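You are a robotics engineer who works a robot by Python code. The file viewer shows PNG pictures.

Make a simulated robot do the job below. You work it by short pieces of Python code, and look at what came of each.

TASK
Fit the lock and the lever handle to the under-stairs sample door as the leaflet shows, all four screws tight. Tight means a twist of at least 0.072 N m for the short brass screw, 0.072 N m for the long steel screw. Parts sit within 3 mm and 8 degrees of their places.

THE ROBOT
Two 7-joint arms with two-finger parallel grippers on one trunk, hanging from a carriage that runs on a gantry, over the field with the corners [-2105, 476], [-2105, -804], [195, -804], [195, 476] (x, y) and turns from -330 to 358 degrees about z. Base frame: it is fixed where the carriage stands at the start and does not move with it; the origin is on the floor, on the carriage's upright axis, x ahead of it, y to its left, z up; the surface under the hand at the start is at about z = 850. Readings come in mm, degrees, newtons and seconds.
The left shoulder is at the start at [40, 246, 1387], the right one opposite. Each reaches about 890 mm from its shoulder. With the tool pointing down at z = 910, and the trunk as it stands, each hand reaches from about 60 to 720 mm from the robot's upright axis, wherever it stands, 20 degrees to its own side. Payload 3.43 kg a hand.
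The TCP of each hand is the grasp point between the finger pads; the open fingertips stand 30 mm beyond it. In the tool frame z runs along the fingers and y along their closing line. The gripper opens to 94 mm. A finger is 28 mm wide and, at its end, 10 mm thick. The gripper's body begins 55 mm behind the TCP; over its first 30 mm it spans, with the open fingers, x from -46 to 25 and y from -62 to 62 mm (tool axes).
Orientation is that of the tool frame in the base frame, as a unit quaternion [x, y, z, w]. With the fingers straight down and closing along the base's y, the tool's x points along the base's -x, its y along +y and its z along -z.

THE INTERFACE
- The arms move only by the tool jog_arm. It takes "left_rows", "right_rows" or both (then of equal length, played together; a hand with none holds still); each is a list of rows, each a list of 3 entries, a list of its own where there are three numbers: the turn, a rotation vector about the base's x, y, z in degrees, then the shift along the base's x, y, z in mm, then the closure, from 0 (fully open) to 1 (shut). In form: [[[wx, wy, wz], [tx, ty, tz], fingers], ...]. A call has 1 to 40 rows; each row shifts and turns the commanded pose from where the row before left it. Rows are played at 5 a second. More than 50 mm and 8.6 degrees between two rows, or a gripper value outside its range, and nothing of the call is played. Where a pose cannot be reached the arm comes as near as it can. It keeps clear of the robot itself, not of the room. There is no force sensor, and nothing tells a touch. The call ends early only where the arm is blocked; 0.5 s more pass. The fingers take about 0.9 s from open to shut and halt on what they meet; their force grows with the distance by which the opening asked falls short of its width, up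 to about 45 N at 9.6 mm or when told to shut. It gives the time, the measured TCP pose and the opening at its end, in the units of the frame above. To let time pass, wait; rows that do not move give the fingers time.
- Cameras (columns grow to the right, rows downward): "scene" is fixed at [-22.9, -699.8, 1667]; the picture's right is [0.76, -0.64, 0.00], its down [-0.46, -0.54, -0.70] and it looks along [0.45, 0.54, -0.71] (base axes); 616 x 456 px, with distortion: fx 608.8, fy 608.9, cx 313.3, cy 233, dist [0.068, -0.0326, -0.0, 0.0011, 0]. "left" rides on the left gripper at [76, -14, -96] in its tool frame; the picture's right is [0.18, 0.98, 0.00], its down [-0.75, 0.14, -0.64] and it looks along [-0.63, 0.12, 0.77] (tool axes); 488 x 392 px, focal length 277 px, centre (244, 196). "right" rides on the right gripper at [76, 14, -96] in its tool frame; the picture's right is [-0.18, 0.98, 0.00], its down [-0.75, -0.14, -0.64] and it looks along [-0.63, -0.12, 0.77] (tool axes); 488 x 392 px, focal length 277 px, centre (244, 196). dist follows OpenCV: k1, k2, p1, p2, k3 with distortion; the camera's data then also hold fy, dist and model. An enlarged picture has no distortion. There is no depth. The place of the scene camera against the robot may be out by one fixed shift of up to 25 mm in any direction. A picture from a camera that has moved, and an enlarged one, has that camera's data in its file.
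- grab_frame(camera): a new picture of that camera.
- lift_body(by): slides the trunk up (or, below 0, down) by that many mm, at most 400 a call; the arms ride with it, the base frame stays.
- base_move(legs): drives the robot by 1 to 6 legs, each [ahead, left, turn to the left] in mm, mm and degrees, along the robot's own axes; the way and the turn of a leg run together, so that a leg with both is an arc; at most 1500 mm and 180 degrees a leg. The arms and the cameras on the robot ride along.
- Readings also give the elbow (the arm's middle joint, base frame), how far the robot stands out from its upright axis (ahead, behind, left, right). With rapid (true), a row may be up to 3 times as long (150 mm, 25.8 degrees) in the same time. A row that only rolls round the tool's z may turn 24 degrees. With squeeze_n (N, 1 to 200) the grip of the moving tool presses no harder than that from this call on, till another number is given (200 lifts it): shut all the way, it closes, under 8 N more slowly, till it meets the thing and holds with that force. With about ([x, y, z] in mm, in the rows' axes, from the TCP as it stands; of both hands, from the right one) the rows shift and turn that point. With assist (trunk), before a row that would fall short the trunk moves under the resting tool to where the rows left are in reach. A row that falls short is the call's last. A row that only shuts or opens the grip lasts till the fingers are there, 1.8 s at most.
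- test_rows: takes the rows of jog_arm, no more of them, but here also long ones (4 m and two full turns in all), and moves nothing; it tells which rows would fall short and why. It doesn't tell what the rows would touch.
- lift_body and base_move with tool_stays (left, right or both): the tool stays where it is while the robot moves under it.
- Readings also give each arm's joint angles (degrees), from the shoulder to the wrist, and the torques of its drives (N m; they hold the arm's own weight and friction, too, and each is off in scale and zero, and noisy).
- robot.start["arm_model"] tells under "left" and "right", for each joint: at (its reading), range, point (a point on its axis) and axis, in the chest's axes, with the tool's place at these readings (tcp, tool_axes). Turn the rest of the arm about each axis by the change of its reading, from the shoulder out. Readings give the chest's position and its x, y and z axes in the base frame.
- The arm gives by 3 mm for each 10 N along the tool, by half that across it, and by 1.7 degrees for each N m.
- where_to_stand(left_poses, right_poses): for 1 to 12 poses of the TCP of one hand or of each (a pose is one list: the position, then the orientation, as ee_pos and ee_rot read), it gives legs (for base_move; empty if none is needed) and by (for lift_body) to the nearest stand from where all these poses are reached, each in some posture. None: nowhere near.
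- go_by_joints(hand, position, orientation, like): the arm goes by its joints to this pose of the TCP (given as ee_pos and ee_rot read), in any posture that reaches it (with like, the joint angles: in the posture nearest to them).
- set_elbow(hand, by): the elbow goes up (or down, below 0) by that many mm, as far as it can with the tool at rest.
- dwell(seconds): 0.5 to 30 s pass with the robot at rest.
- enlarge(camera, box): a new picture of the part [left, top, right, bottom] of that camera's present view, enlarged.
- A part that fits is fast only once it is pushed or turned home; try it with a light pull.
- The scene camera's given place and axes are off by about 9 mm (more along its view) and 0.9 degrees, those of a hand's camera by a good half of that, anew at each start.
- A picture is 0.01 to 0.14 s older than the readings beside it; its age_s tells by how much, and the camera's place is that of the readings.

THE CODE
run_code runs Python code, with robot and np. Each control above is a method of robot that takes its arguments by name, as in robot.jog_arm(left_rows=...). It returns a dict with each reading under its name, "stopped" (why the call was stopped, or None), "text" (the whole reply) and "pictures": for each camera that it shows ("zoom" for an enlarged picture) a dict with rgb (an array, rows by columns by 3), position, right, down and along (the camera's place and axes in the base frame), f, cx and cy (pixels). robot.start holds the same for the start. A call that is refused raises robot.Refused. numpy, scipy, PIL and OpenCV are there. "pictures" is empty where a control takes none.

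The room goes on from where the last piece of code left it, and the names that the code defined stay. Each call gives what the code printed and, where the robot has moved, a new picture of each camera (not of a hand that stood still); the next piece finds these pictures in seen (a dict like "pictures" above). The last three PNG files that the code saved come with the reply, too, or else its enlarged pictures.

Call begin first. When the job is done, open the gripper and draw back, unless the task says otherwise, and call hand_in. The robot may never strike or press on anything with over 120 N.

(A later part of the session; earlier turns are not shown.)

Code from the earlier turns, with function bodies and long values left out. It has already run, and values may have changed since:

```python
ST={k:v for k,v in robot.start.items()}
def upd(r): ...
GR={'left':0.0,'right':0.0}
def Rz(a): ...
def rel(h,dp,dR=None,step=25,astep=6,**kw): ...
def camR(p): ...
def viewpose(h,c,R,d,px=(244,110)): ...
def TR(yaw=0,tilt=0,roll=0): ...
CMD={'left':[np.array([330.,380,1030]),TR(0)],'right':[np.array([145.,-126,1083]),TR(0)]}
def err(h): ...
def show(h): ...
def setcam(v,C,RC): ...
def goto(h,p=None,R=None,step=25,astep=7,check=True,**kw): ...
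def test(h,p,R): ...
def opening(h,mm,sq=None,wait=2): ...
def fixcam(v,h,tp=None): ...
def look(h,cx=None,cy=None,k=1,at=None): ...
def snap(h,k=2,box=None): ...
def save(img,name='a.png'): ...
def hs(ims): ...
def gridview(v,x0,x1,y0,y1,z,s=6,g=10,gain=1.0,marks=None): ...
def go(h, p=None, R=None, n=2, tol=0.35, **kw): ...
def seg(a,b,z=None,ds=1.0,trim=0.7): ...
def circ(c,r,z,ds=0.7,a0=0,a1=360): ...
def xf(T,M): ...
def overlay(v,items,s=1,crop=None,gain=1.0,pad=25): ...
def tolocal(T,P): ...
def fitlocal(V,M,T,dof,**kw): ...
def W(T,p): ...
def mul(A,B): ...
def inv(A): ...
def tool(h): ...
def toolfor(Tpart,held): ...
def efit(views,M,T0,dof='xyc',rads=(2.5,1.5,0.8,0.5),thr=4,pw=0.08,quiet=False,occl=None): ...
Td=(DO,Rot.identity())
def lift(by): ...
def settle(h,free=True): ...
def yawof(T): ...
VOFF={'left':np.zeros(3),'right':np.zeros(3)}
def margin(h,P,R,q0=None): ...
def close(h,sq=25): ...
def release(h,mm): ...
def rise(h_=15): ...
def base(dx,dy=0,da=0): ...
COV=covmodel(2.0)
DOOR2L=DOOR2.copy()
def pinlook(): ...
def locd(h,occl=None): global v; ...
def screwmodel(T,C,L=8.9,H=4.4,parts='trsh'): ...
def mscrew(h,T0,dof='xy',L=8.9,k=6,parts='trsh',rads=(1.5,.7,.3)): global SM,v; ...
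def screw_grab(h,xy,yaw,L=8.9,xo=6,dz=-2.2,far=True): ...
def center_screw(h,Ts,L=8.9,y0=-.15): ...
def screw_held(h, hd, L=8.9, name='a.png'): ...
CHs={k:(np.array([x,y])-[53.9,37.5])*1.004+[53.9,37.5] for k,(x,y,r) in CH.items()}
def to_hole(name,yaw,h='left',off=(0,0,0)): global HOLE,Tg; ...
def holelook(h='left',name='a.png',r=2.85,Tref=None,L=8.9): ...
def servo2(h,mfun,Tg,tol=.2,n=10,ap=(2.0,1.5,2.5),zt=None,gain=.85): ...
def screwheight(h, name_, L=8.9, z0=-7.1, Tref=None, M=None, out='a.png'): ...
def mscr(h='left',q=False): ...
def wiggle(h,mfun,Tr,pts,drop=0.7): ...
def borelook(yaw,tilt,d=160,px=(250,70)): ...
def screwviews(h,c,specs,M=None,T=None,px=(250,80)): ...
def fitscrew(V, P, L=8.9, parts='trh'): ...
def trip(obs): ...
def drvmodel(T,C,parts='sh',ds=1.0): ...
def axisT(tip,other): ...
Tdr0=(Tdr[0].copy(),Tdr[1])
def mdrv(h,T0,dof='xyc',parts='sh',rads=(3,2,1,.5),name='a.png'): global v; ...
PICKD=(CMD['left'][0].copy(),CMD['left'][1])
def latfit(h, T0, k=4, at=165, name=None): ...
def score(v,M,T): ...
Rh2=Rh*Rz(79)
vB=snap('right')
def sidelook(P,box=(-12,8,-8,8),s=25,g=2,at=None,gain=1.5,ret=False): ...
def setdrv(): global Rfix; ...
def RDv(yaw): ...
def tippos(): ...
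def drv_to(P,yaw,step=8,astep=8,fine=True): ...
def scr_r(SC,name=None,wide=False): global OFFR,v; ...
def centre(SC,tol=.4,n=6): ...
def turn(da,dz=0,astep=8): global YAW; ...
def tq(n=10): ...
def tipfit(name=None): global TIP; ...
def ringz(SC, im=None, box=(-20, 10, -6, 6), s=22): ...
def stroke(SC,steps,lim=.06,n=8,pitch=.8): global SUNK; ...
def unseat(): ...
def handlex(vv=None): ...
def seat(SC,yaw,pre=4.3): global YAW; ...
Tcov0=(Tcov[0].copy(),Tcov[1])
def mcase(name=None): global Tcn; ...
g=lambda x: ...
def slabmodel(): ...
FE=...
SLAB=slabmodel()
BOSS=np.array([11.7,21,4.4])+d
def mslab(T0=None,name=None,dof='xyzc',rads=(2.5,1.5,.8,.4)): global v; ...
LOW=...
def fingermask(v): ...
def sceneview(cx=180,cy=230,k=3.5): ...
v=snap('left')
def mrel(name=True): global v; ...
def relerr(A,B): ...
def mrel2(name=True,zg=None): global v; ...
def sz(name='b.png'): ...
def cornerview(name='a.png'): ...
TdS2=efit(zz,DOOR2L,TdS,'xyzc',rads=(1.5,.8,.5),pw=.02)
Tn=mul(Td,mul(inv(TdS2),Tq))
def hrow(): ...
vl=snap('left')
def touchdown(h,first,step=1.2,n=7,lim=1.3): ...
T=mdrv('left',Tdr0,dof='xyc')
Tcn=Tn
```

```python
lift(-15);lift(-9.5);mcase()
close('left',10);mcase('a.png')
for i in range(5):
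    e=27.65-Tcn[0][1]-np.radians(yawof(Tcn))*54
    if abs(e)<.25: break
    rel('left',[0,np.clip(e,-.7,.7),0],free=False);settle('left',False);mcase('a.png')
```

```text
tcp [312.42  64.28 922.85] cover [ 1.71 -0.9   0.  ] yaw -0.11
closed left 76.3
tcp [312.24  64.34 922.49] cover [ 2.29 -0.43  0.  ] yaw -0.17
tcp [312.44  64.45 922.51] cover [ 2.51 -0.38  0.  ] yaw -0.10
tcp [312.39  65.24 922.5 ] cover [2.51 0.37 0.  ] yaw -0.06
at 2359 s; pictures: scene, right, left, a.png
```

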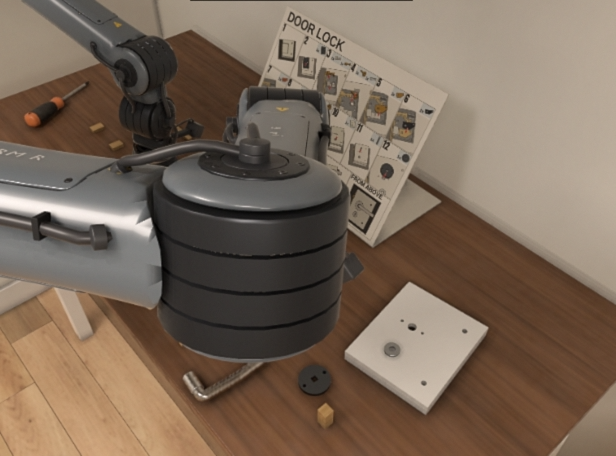

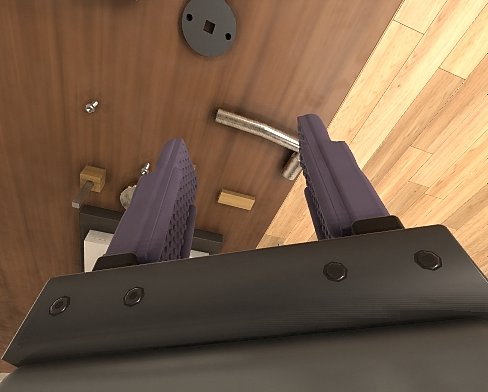

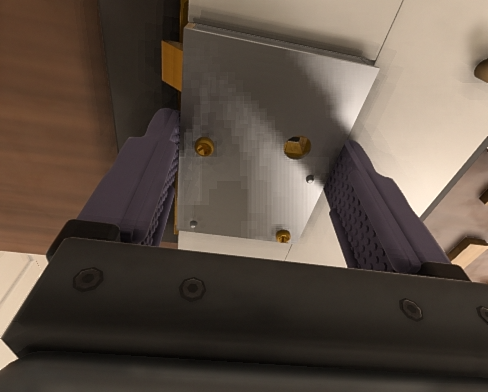

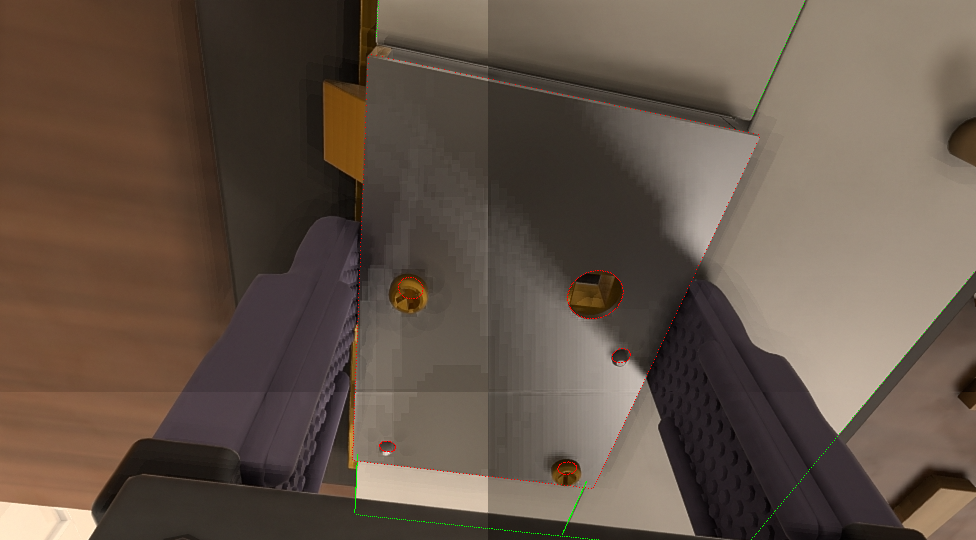

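```python
close('left',3);release('left',90);rise(15);rel('left',[0,0,40],step=15);VV=[]
for yaw in (-180,-135,-90,-30):
    R=TR(yaw,0);p=viewpose('left',np.array([305,35,895.]),R,275,(244,115))
    try: goto('left',p,R)
    except RuntimeError as e: print(e);continue
    settle('left');locd('left');VV.append(v);T=efit(v,COV,Tcov0,'xyc',rads=(2,1,.5,.3),quiet=True);print(yaw,VOFF['left'],'door sc %.1f'%score(v,DOOR2L,Td),'cover',T[0],'%.2f'%yawof(T))
Tcn=efit(VV,COV,Tcov0,'xyc',rads=(2,1,.5,.3));print([np.round(W(Tcn,[a,b,2])[:2]-Td[0][:2],2) for a in (-.32,108.12) for b in (-.6,75.55)])
for c in ((-5.4,-46.73),(115,-46.75)): print(fitlocal(VV,circ(c,2.3,12,.2),Td,'xyz',rads=(1.5,.8,.4))+[*c,12])
save(hs([gridview(x,234,256,-32,-10,903.5,14,2,1.4) for x in VV]),'a.png');save(overlay(VV[2],[(DOOR2L,Td),(COV,Tcn)])[:540],'b.png')
```

```text
closed left 76.1
-180 [ 0.29 -1.78  0.49] door sc 7.3 cover [250.99  27.82 898.02] -0.05
-135 [-1.05 -0.84 -0.14] door sc 8.0 cover [250.77  27.69 898.02] -0.04
-90 [-0.43 -0.11  0.3 ] door sc 7.8 cover [250.67  27.81 898.02] 0.01
-30 [ 0.18 -1.49 -0.59] door sc 7.4 cover [251.06  27.14 898.02] -0.04
  fit [250.81  27.71 898.02] rot [ 0.  0. -0.] n 2072 / 2512 in0.2: 0.49
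[array([0.49, 0.91]), array([ 0.5 , 77.06]), array([108.93,   0.91]), array([108.94,  77.06])]
[ -5.78 -47.17  14.04]
[114.71 -46.53  15.25]
at 2376 s; pictures: scene, right, left, a.png, b.png
```

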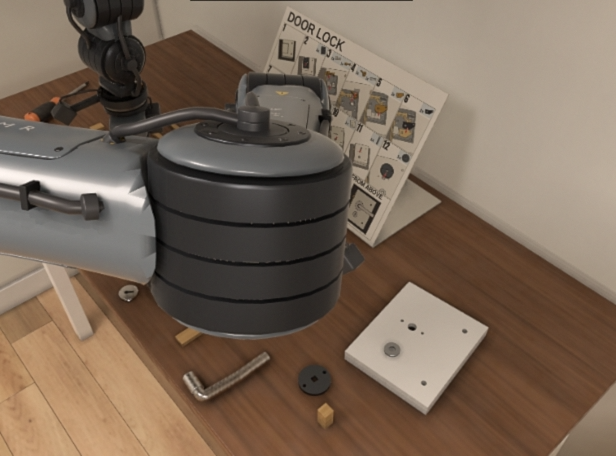

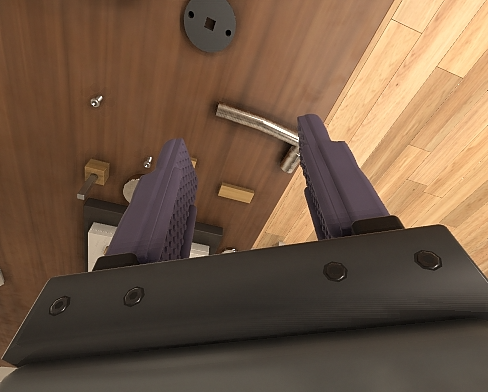

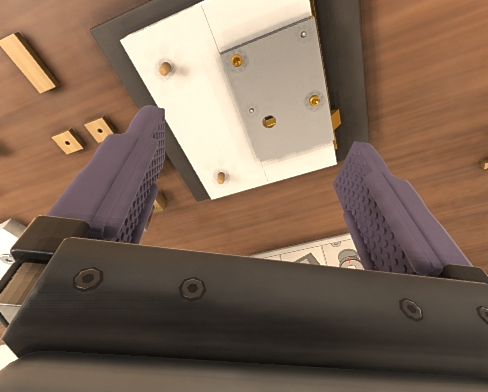

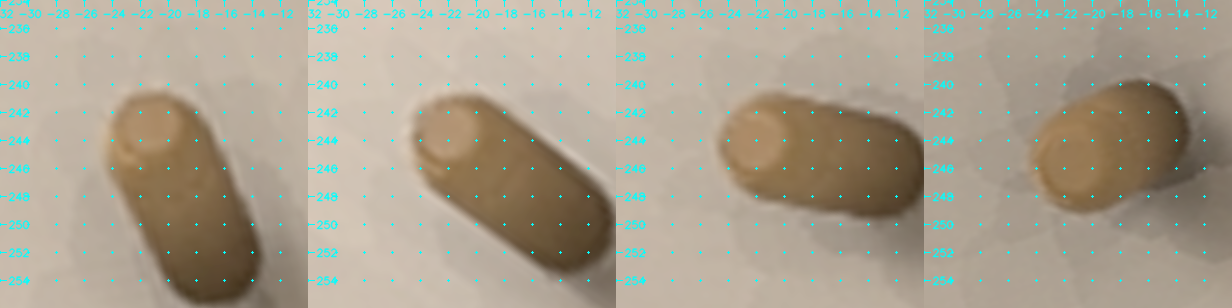

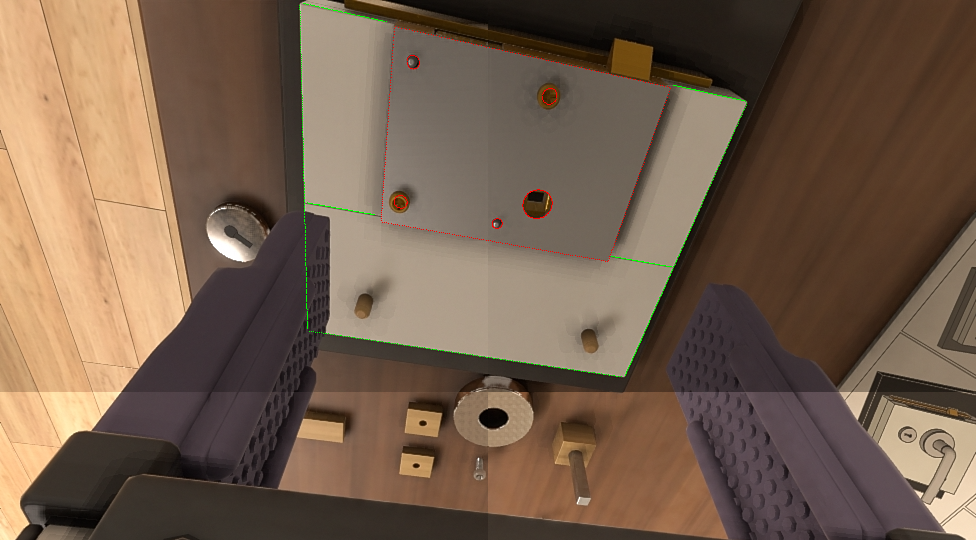

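```python
Tcov=Tcn;Ph=W(Tcov,[*CHs['hub'],2]);print(Ph,tolocal(Td,Ph));ims=[];VH=[]
for yaw in (-90,-180):
    R=TR(yaw,22);p=viewpose('left',Ph,R,230,(244,105));goto('left',p,R);settle('left');tp=locd('left');z=look('left',k=6,at=Ph);fixcam(z,'left',tp);VH.append(z);print(z['position']-Ph)
    ims.append(gridview(z,310,328,39,57,897,28,2,1.7))
save(hs(ims),'a.png')
```

```text
[318.67  48.09 900.02] [68.67 21.89  8.52]
[-24.26  -6.69 227.07]
[ -6.11  21.68 223.89]
at 2383 s; pictures: scene, left, a.png
```

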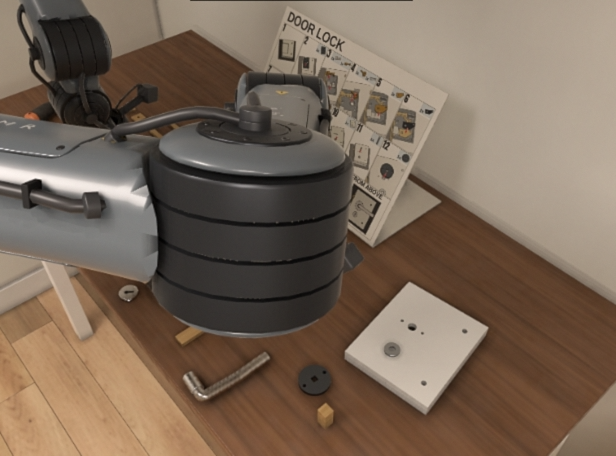

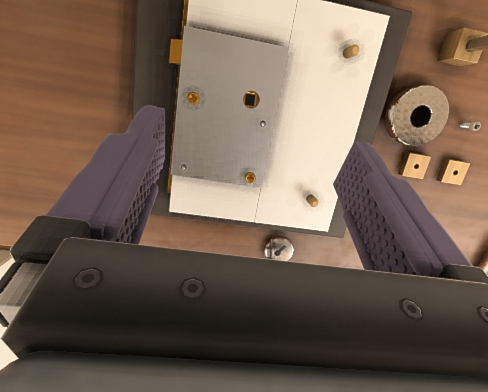

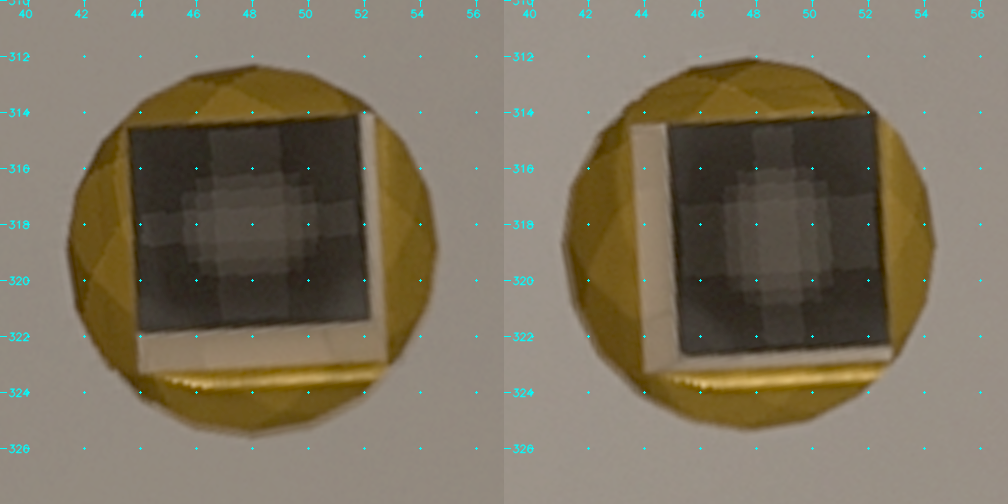

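```python
FOL=(np.array([318.7,48.2,897.]),Rz(2.6))
goto('left',[230,260,1060],TR(-70))
def mslab2(h,T0,name=None,dof='xyzc',rads=(2.5,1.5,.8,.4)):
    global v
    v=snap(h);T=efit(v,SLAB,T0,dof,rads=rads,pw=.03,quiet=True);hd=mul(inv(v['tool']),T)
    print('boss in tool',W(hd,[BOSS[0],BOSS[1],0]),'rot',(TR(-118)*hd[1]).as_euler('xyz',degrees=True),'open',ST[h+'_opening'],'sc %.1f'%score(v,SLAB,T))
    if name: save(overlay(v,[(SLAB,T),(circ(BOSS,12.2,BOSS[2],.5),T)])[:540],name)
    return T,hd
Tsl=(np.array([403.95,-420.0,871.6]),Rz(10.2));Pb=W(Tsl,[*BOSS[:2],0]);Rs=TR(252.2)
opening('right',33,wait=3);print(ST['chest position']);lift(-20)
goto('right',Pb+[0,0,140],Rs);goto('right',Pb+[0,0,29.6+30],Rs,step=15);settle('right');show('right')
Tsl,hd=mslab2('right',Tsl,rads=(5,3,2,1,.5),name='a.png');print(Tsl[0],yawof(Tsl))
```

```text
[-131.4, 3.0, 1428.7]
right cmd [ 412.18 -396.98  931.21] err [ 0.12 -0.02  0.09  0.02 -0.02 -0.  ] open 32.6 q [  87   42 -128   69  -52   12 -130]
boss in tool [ 0.03  2.06 59.41] rot [-0.04  0.08 -0.75] open 32.6 sc 7.9
[ 406.02 -420.67  871.79] 9.431854048872141
at 2400 s; pictures: scene, right, left, a.png
```

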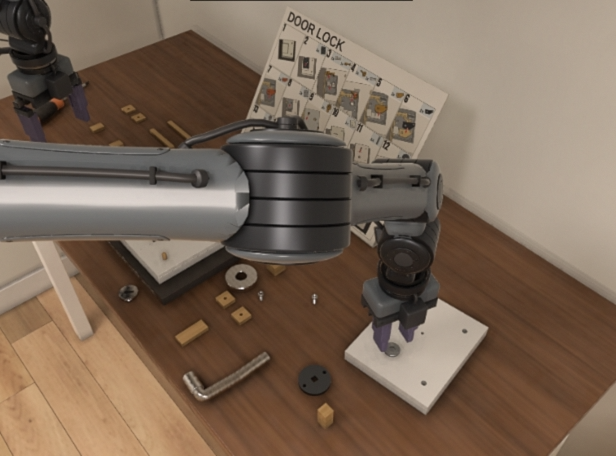

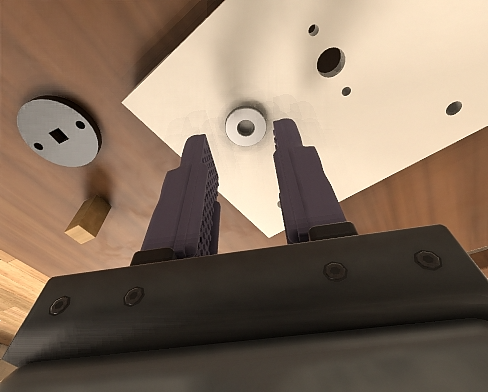

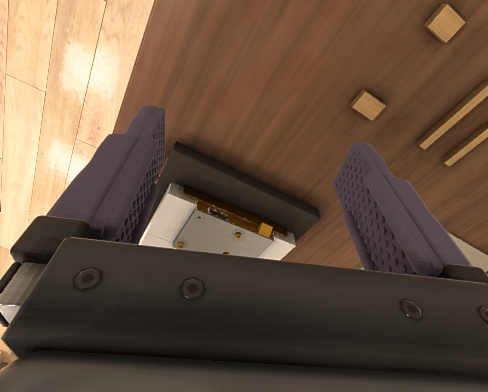

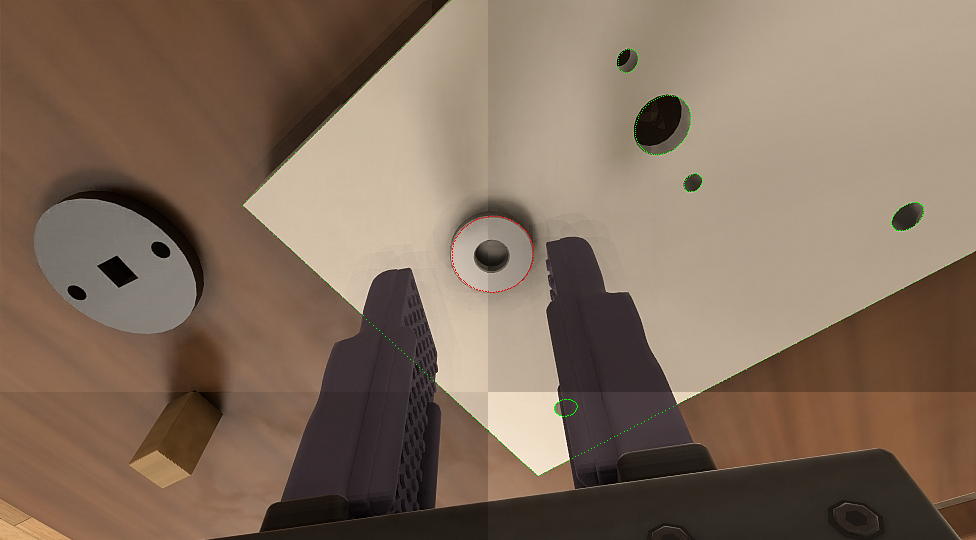

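```python
h='right';bb=lambda hd:W(hd,[BOSS[0],BOSS[1],0])
Rs=TR(yawof(Tsl)+242);go(h,W(Tsl,[*BOSS[:2],0])+[0,0,29.6+5],Rs,step=8);settle(h);T,hd=mslab2(h,Tsl)
for i in range(5):
    b=bb(hd)
    if abs(b[1])<.45 and abs(b[0])<1: break
    rel(h,CMD[h][1].apply([b[0]*.7,b[1]*.7,0]));settle(h);T,hd=mslab2(h,T)
lift(-(bb(hd)[2]-29.4));T,hd=mslab2(h,T);lift(-1);T,hd=mslab2(h,T)
close(h,45);T,hd=mslab2(h,T,dof='xyzabc')
for dz in (3,4):
    lift(dz);T,hd=mslab2(h,mul(tool(h),hd),dof='xyzabc')
rel(h,[0,20,2],step=10);rel(h,[0,-20,0],step=10);T,hd=mslab2(h,mul(tool(h),hd),dof='xyzabc',name='a.png');HS=hd
Tsg=(Td[0]+[0,0,21.7],Td[1]);Pg,Rg=toolfor(Tsg,HS);print(Pg,margin(h,Pg,Rg))
```

```text
boss in tool [-0.12 -0.34 34.79] rot [0.08 0.1  0.37] open 32.6 sc 7.9
boss in tool [-0.05  0.18 30.49] rot [0.08 0.1  0.26] open 32.7 sc 7.6
boss in tool [-0.06 -0.07 30.18] rot [0.08 0.1  0.16] open 32.7 sc 7.2
closed right 24.3
boss in tool [-0.    0.22 30.6 ] rot [-0.17 -0.32  0.22] open 24.3 sc 8.0
boss in tool [-0.02  0.24 30.59] rot [-0.12 -0.23  0.21] open 24.3 sc 8.1
boss in tool [-0.03  0.23 30.6 ] rot [-0.13 -0.23  0.21] open 24.3 sc 7.9
boss in tool [-0.    0.22 30.59] rot [-0.1  -0.23  0.2 ] open 24.3 sc 7.7
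[261.82  47.73 943.79] (np.float64(19.21747999068195), array([  79.69,   -0.73, -114.46,   84.44,  -64.78,   -7.75,  -65.73]))
at 2409 s; pictures: scene, right, a.png
```

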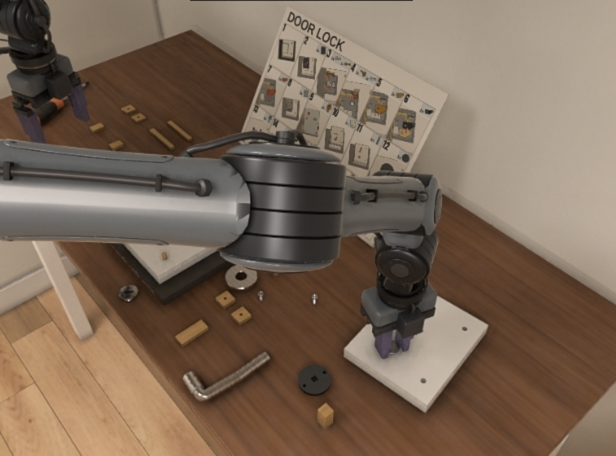

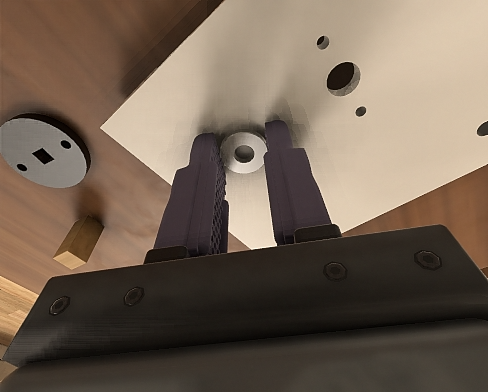

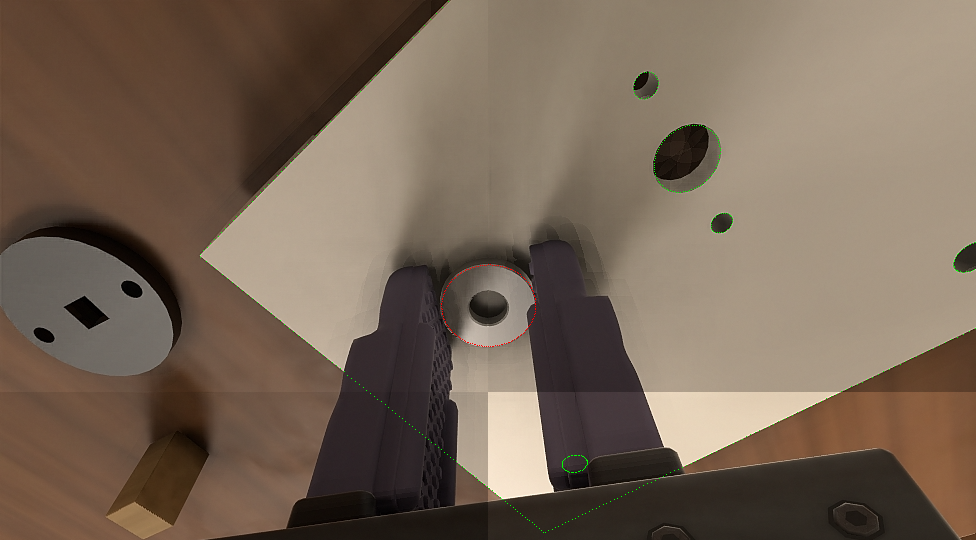

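```python
goto('left',[220,360,1030],TR(-70))
lift(10);goto(h,[CMD[h][0][0],CMD[h][0][1],995],step=8)
goto(h,[345,-330,995],TR(248),step=9,astep=2);T,hd=mslab2(h,mul(tool(h),hd),dof='xyzabc')
goto(h,[Pg[0],Pg[1],995],Rg,step=10,astep=2);go(h,Pg+[0,0,22],Rg,step=6);settle(h);show(h)
T,hd=mslab2(h,mul(tool(h),hd),dof='xyzabc');save(overlay(v,[(SLAB,T),(DOOR2L,Td)])[:540],'a.png')
Rl=TR(-50,-25);pl=viewpose('left',[250,70,905],Rl,330,(244,150));print(pl,margin('left',pl,Rl),test('left',pl,Rl))
```

```text
boss in tool [ 0.13  0.02 30.55] rot [ 0.03 -0.19  0.11] open 24.3 sc 7.5
right cmd [262.47  47.21 966.12] err [ 1.03 -0.91  0.58  0.07 -0.09 -0.08] open 24.3 q [  79    1 -110   86  -68  -10  -66]
boss in tool [ 0.12 -0.   30.56] rot [ 0.07 -0.2   0.12] open 24.3 sc 7.3
[ 134.12  182.67 1037.44] (np.float64(2.5579538487363607e-13), array([  9.67,  62.99, -40.43, 144.  , -64.95, -41.75,  86.92])) left hand would fall short: row 4 (row 4: joint 4 at its end (1 is at the shoulder); short by 17.0 mm and 3.0 degrees; another posture of the arm reaches the last pose; with assist the robot looks for a place from which the rows are in reach)
at 2427 s; pictures: scene, right, left, a.png
```

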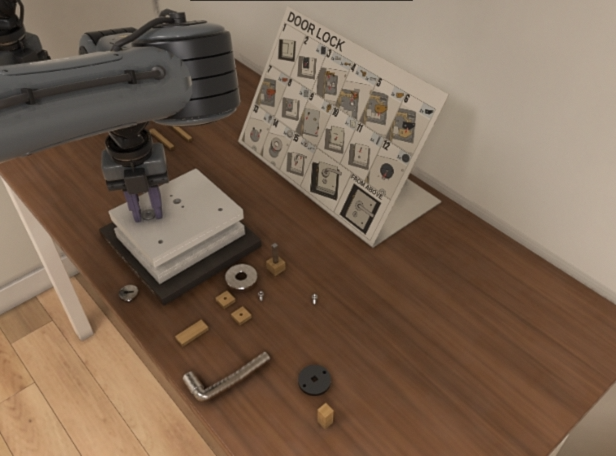

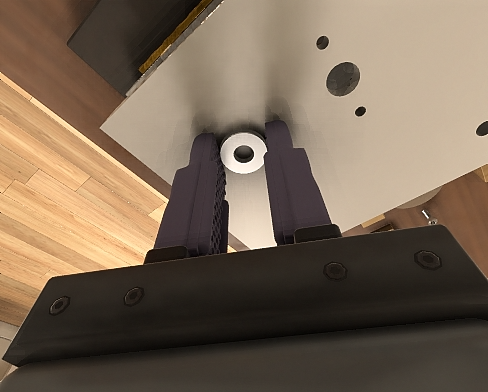

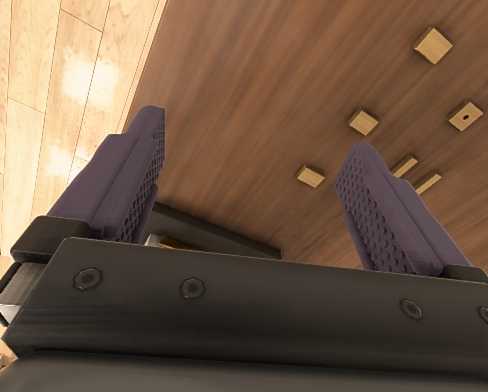

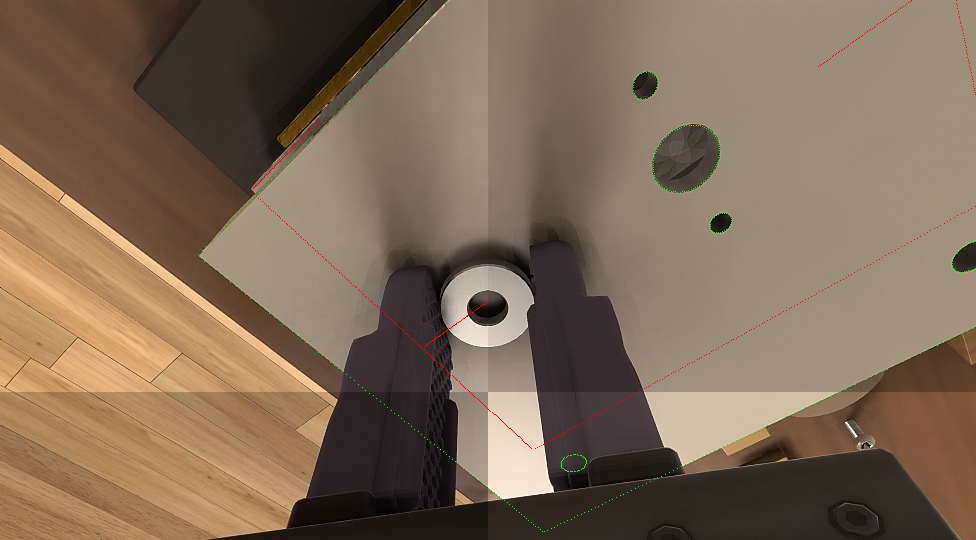

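```python
Rl=TR(-90,-30);pl=viewpose('left',[305,103,903],Rl,290,(244,175));print(pl)
goto('left',pl+[0,40,40],Rl,step=20);goto('left',pl,Rl,step=10);settle('left')
FLOW=np.vstack([seg((-35.6,76.85,0),(-3,76.85,0),None,.7),seg((113,76.85,0),(145.3,76.85,0),None,.7),seg((-35.6,76.85,0),(-35.6,76.85,-20),None,.4),seg((145.3,76.85,0),(145.3,76.85,-20),None,.4),seg((-35.6,76.85,-20),(-22,76.85,-20),None,.7),seg((132,76.85,-20),(145.3,76.85,-20),None,.7)])
FTOP=np.vstack([seg((-35.6,76.85,0),(145.3,76.85,0),None,1.5),seg((-35.6,76.85,-21.7),(-.3,76.85,-21.7),None,.7),seg((109.5,76.85,-21.7),(145.3,76.85,-21.7),None,.7),seg((-35.6,76.85,0),(-35.6,76.85,-21.7),None,.4),seg((145.3,76.85,0),(145.3,76.85,-21.7),None,.4),seg((-.3,76.85,-8.5),(109.5,76.85,-8.5),None,1.5),seg((-35.6,76.85,0),(-35.6,-72,0),None,2),seg((145.3,76.85,0),(145.3,-72,0),None,2)])
vl=snap('left');Ts=mul(tool(h),HS);save(overlay(vl,[(FLOW,Td),(FTOP,Ts)],2)[300:900,500:1600],'a.png')
```

```text
[288.25 251.46 978.32]
at 2431 s; pictures: scene, left, a.png
```

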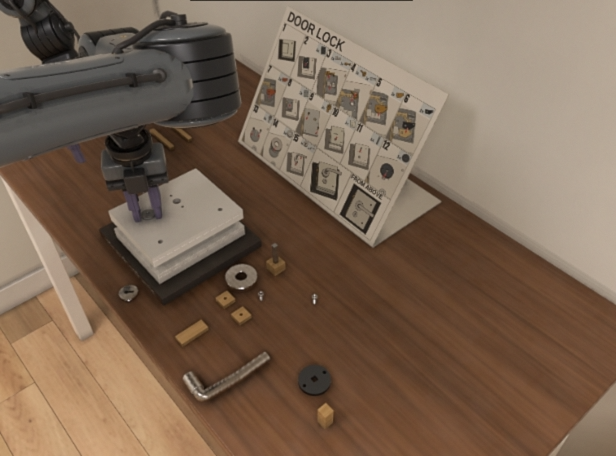

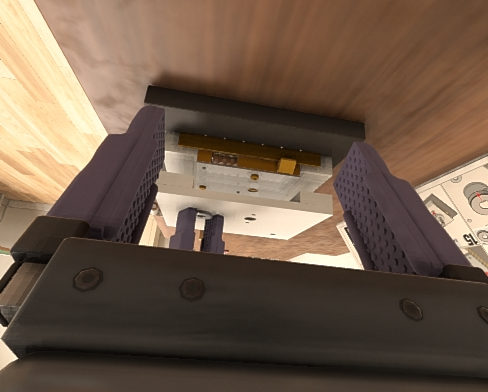

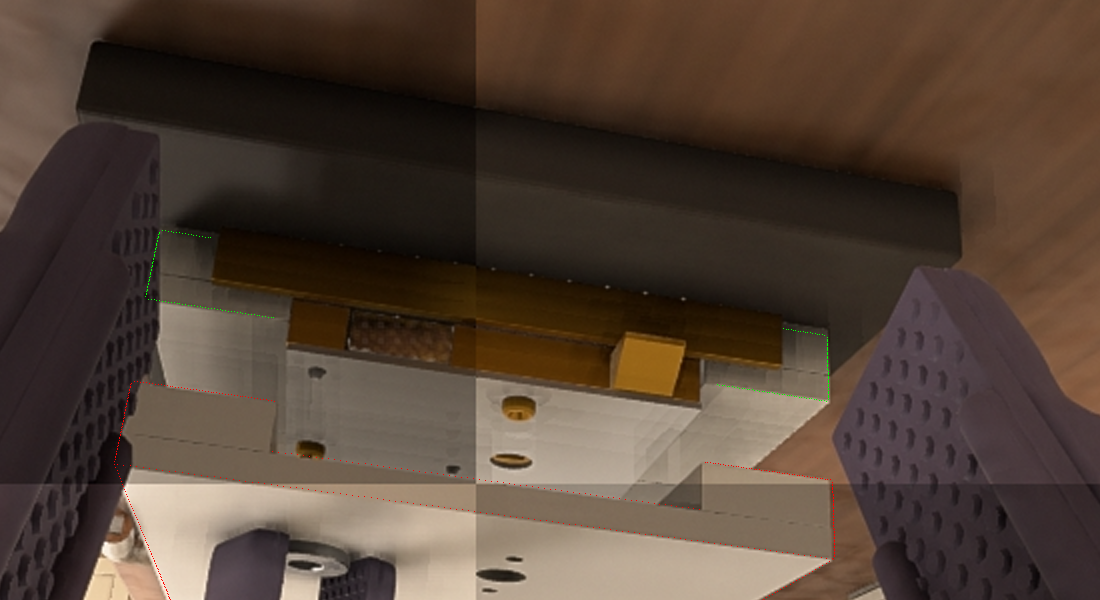

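```python
MJ=np.vstack([SLAB,FTOP]);isS=np.arange(len(MJ))<len(SLAB)
def sceneW(cx=180,cy=230,k=3.5):
    z=sceneview(cx,cy,k);X=mul(Td,inv(TdS2));setcam(z,W(X,z['position']),X[1].as_matrix()@camR(z));return z
FREF=np.vstack([FLOW,xf(mul(inv(Td),Tcov),seg((0,75.55,2),(108,75.55,2),None,1.5))[0].repeat(1,0) if False else np.zeros((0,6))])
def mjoint(zg,name=True):
    vl=snap('left');T=efit(vl,FLOW,Td,'xz',rads=(2,1,.5),quiet=True);fixcam(vl,'left',mul(Td,mul(inv(T),vl['tool'])))
    zs=sceneW();oc=lambda vv,P:(~isS if vv['cam']=='scene' else isS)
    T=efit([zs,vl],MJ,(Td[0]+[0,0,21.7+zg],Td[1]),'xyzabc',rads=(3,2,1,.6),occl=oc,quiet=True,pw=.03);B=mul(inv(Td),T)
    g=lambda p:np.round(W(B,[*p,0])-[*p,21.7],2)
    print('d1',g((-5.4,-46.7)),'d2',g((115,-46.7)),'boss',g(BOSS[:2]),'front-right',g((145,77)),'yaw %.2f'%yawof(B),'err z %.1f'%err(h)[2])
    if name: save(overlay(zs,[(LOW,Td),(SLAB,T)],1.5),'b.png');save(overlay(vl,[(FLOW,Td),(FTOP,T)],2)[300:900,500:1600],'a.png')
    return B,g(BOSS[:2])
lift(-4);B,e=mjoint(18)
for i in range(4):
    if np.abs(e[:2]).max()<.5 and abs(yawof(B))<.35: break
    rel(h,[-e[0]*.7,-e[1]*.7,0],Rz(-yawof(B)*.6),free=False);settle(h,False);B,e=mjoint(e[2])
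```

```text
d1 [-0.69 -1.16 18.15] d2 [-0.69 -2.1  17.98] boss [-0.15 -1.29 18.47] front-right [ 0.28 -2.34 18.56] yaw -0.45 err z 0.1
d1 [ 0.15 -0.61 18.36] d2 [ 0.15 -0.47 17.95] boss [ 0.07 -0.59 18.53] front-right [ 0.01 -0.44 18.26] yaw 0.07 err z -0.3
d1 [ 0.46  0.24 18.37] d2 [ 0.46  0.3  17.98] boss [ 0.43  0.25 18.53] front-right [ 0.4   0.31 18.28] yaw 0.02 err z 0.3
at 2433 s; pictures: scene, right, left, b.png, a.png
```

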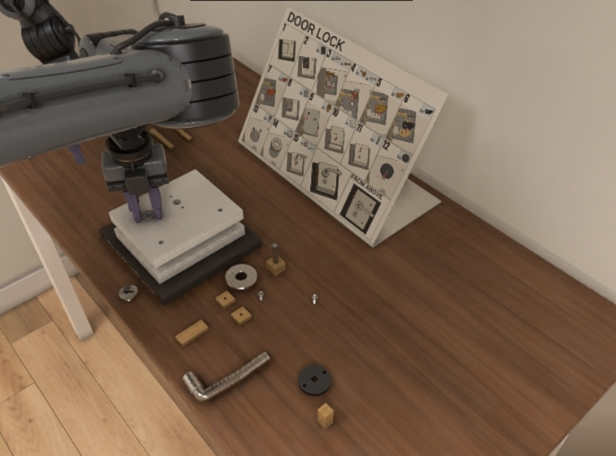

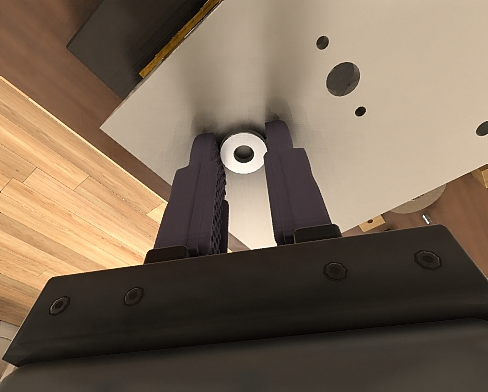

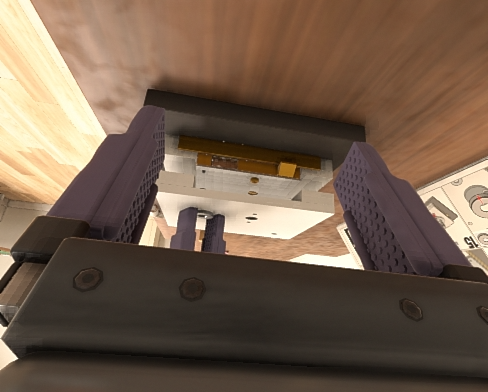

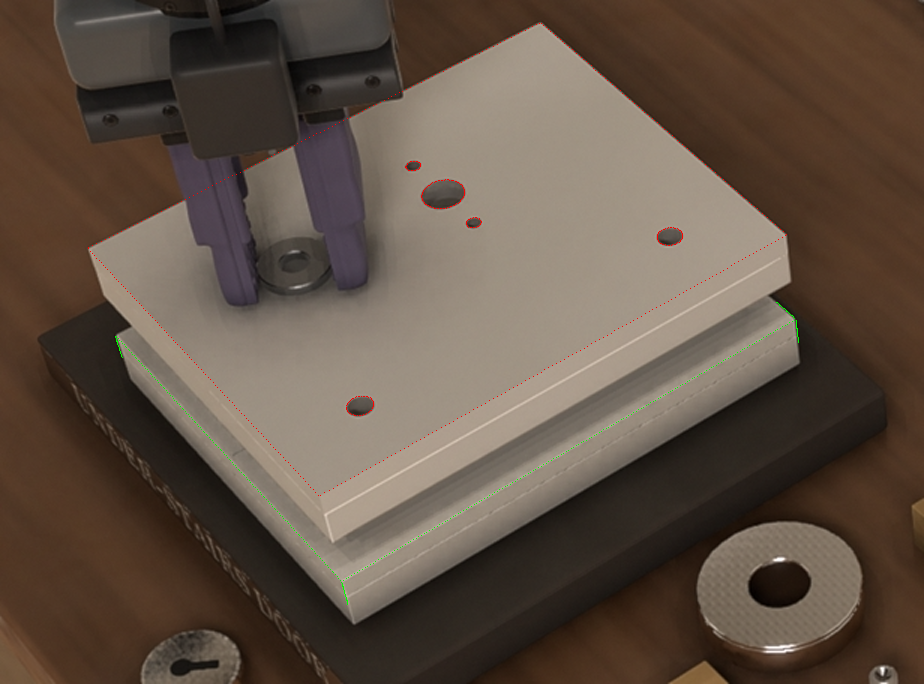

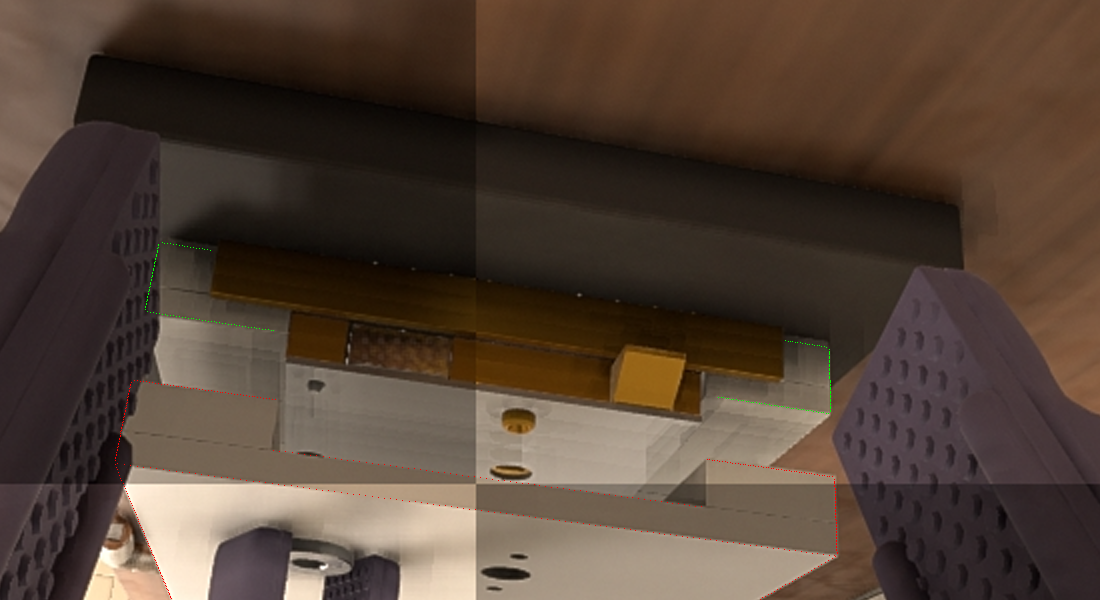

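```python
rel(h,[-.4,-.1,0],free=False);settle(h,False);B,e=mjoint(e[2],False);lag=0
for i in range(10):
    z0=e[2];d=2.5 if z0>2 else 1.5;lift(-d);B,e=mjoint(max(z0-d*.7,0));lag=max(0,lag+d-(z0-e[2])-.1)
    if lag>1.8: print('lag',lag);break
```

```text
d1 [ 0.01  0.36 18.3 ] d2 [ 0.    0.46 17.9 ] boss [-0.05  0.38 18.51] front-right [-0.09  0.48 18.29] yaw 0.05 err z 0.3
d1 [-0.33  0.26 15.98] d2 [-0.33  0.44 15.61] boss [-0.43  0.28 16.23] front-right [-0.51  0.48 16.06] yaw 0.08 err z -0.0
d1 [ 0.56  0.35 13.94] d2 [ 0.56  0.44 13.61] boss [ 0.51  0.36 14.07] front-right [ 0.47  0.46 13.84] yaw 0.04 err z 0.7
d1 [-0.1   0.47 10.5 ] d2 [-0.1   0.52  9.88] boss [-0.13  0.48 10.52] front-right [-0.15  0.53  9.93] yaw 0.02 err z -0.2
d1 [-0.1   0.39  8.4 ] d2 [-0.1   0.63  7.76] boss [-0.23  0.42  8.34] front-right [-0.34  0.69  7.66] yaw 0.11 err z 1.2
d1 [-0.18  0.22  5.8 ] d2 [-0.19  0.39  5.08] boss [-0.28  0.24  5.65] front-right [-0.37  0.44  4.83] yaw 0.08 err z -0.4
d1 [0.59 1.42 2.51] d2 [0.59 1.97 1.24] boss [0.28 1.5  2.23] front-right [0.02 2.11 0.75] yaw 0.26 err z -0.6
d1 [-0.12  0.69  0.7 ] d2 [-0.12  0.85  0.18] boss [-0.21  0.71  0.66] front-right [-0.29  0.89  0.11] yaw 0.08 err z 0.3
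d1 [-0.16  0.57  0.17] d2 [-0.16  0.86 -0.02] boss [-0.33  0.61  0.2 ] front-right [-0.46  0.93  0.05] yaw 0.14 err z 1.4
d1 [-0.13  0.62  0.17] d2 [-0.13  0.84  0.02] boss [-0.26  0.65  0.19] front-right [-0.36  0.9   0.06] yaw 0.11 err z 2.8
lag 3.1599999999999997
at 2440 s; pictures: scene, right, left, b.png, a.png
```

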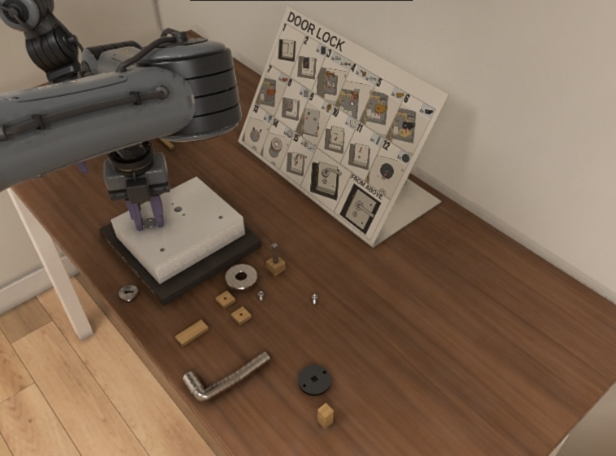

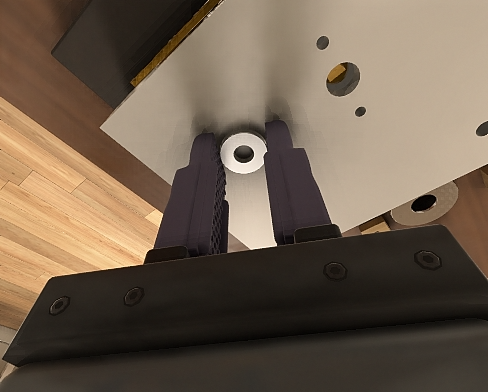

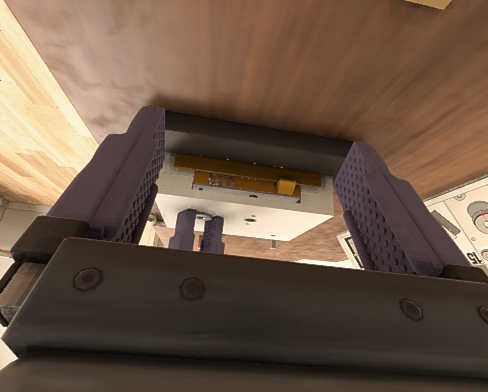

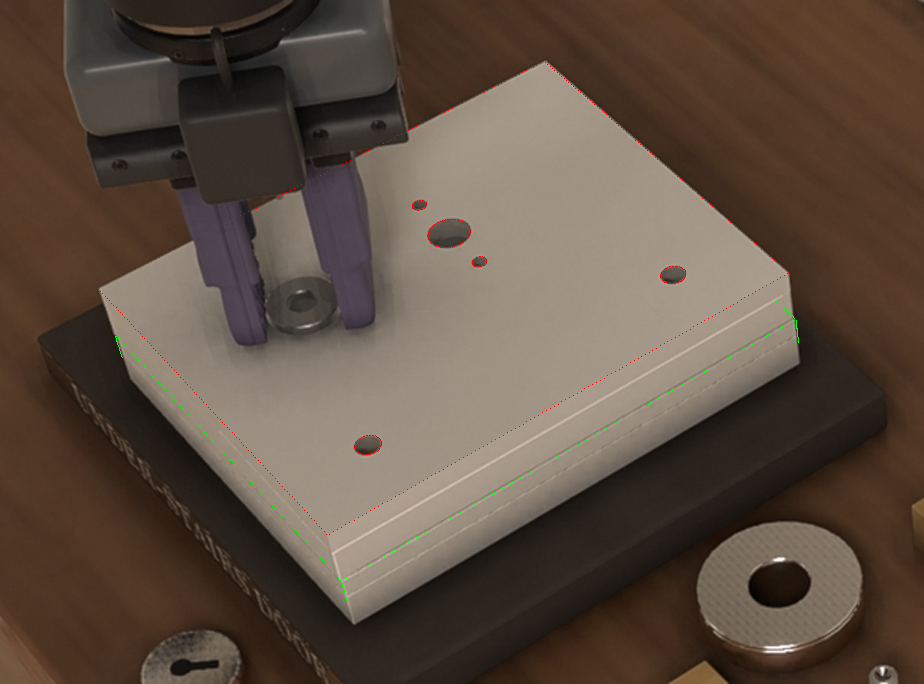

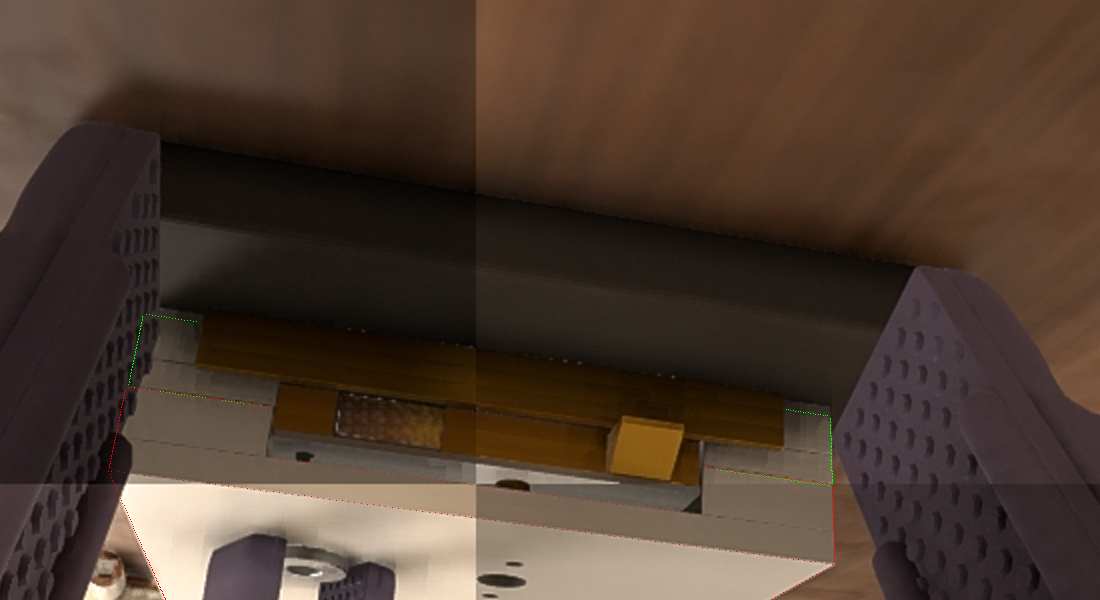

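```python
lift(2);close(h,4);release(h,40);rise(15);rel(h,[0,0,40],step=15);goto('left',[240,340,1040],TR(-90))
Ttop=(Td[0]+[-.15,.5,21.8],Rz(.1));Tsl=Ttop
def loct(h,occl=None,rads=(3,2,1,.5,.3)):
    global v
    v=snap(h);T=efit(v,SLAB,(Ttop[0]-VOFF[h],Ttop[1]),'xyzc',rads=rads,occl=occl,quiet=True,pw=.04)
    tp=mul(Ttop,mul(inv(T),v['tool']));VOFF[h]=tp[0]-v['tool'][0];fixcam(v,h,tp);v['score']=score(v,SLAB,Ttop);return tp
VOFF['right']=np.zeros(3);Ph=W(Ttop,[*FE['sp'][0],0]);ims=[];opening(h,70)
for yaw in (200,110):
    R=TR(yaw,25);p=viewpose(h,Ph,R,230,(244,100));goto(h,p,R);settle(h);tp=loct(h);z=look(h,k=6,at=Ph);fixcam(z,h,tp);print(z['position']-Ph,VOFF[h],v['score'])
    ims.append(gridview(z,310,328,39,57,897,28,2,1.9))
save(hs(ims),'a.png')
```

```text
closed right 24.9
[-15.96 -19.68 228.72] [-0.04 -1.02  1.  ] 9.212977
Traceback (most recent call last):
  File "code228", line 9, in <module>
    R=TR(yaw,25);p=viewpose(h,Ph,R,230,(244,100));goto(h,p,R);settle(h);tp=loct(h);z=look(h,k=6,at=Ph);fixcam(z,h,tp);print(z['position']-Ph,VOFF[h],v['score'])
                                                  ~~~~^^^^^^^
  File "code21", line 29, in goto
    if 'every row' not in tx: raise RuntimeError('not moved: '+tx)
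                              ^^^^^^^^^^^^^^^^^^^^^^^^^^^^^^^^^^^^
RuntimeError: not moved: right hand would fall short: row 10 (row 10: joint 2, 5 at its end (1 is at the shoulder); short by 9.0 mm and 10.0 degrees; the last pose is in reach with the trunk moved by 50.0 mm; with assist the robot looks for a place from which the rows are in reach)
at 2452 s; pictures: scene, right, left, 6341_zoom.png, 6342_zoom.png, 6343_zoom.png
```

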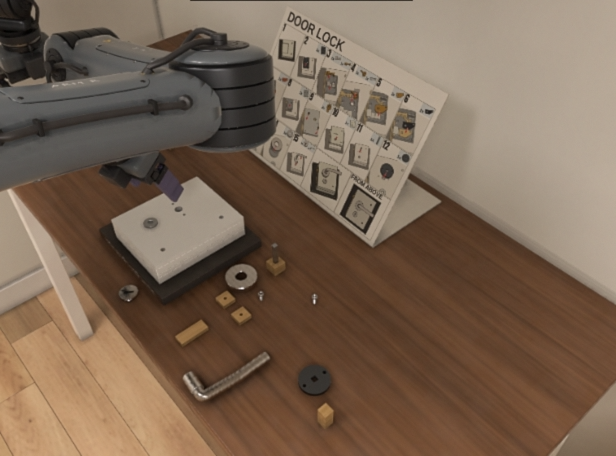

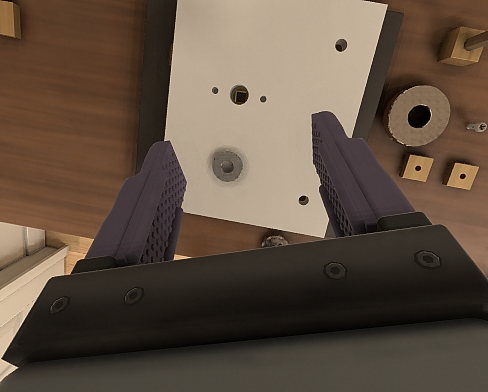

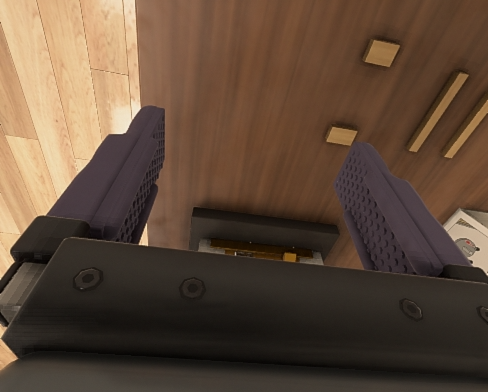

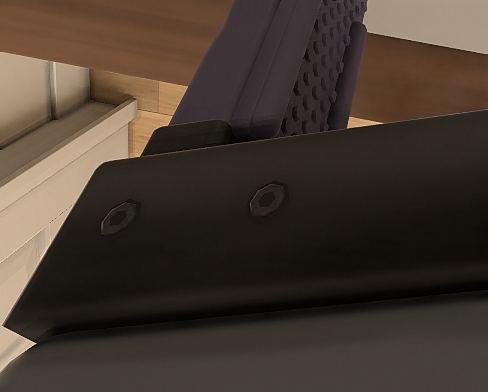

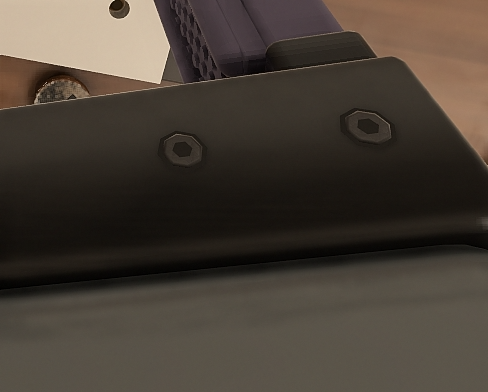

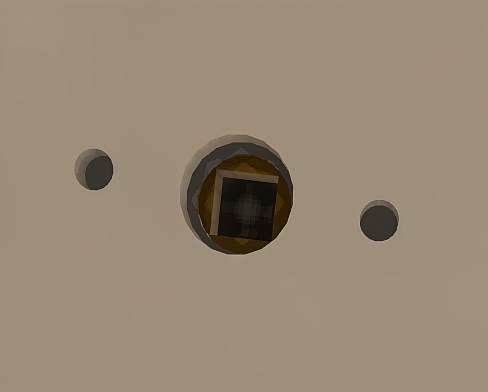

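```python
save(ims[0],'a.png')
goto(h,[330,-60,1030],TR(180));base(0,40,0)
VP=[];cP=np.array([392,-110,890.])
for yaw in (180,270,100):
    R=TR(yaw,0);p=viewpose(h,cP,R,240,(244,90));goto(h,p,R);settle(h)
    VP.append(snap(h));print(p)
save(np.vstack([x['rgb'][:400] for x in VP]),'b.png')
```

```text
chest [-132.0, 41.2, 1407.1] [-129.4, 41.9, 0.4]
[ 391.34 -111.63 1019.84]
[ 393.63 -110.66 1019.84]
[ 390.28 -109.63 1019.84]
at 2466 s; pictures: scene, right, left, a.png, b.png
```

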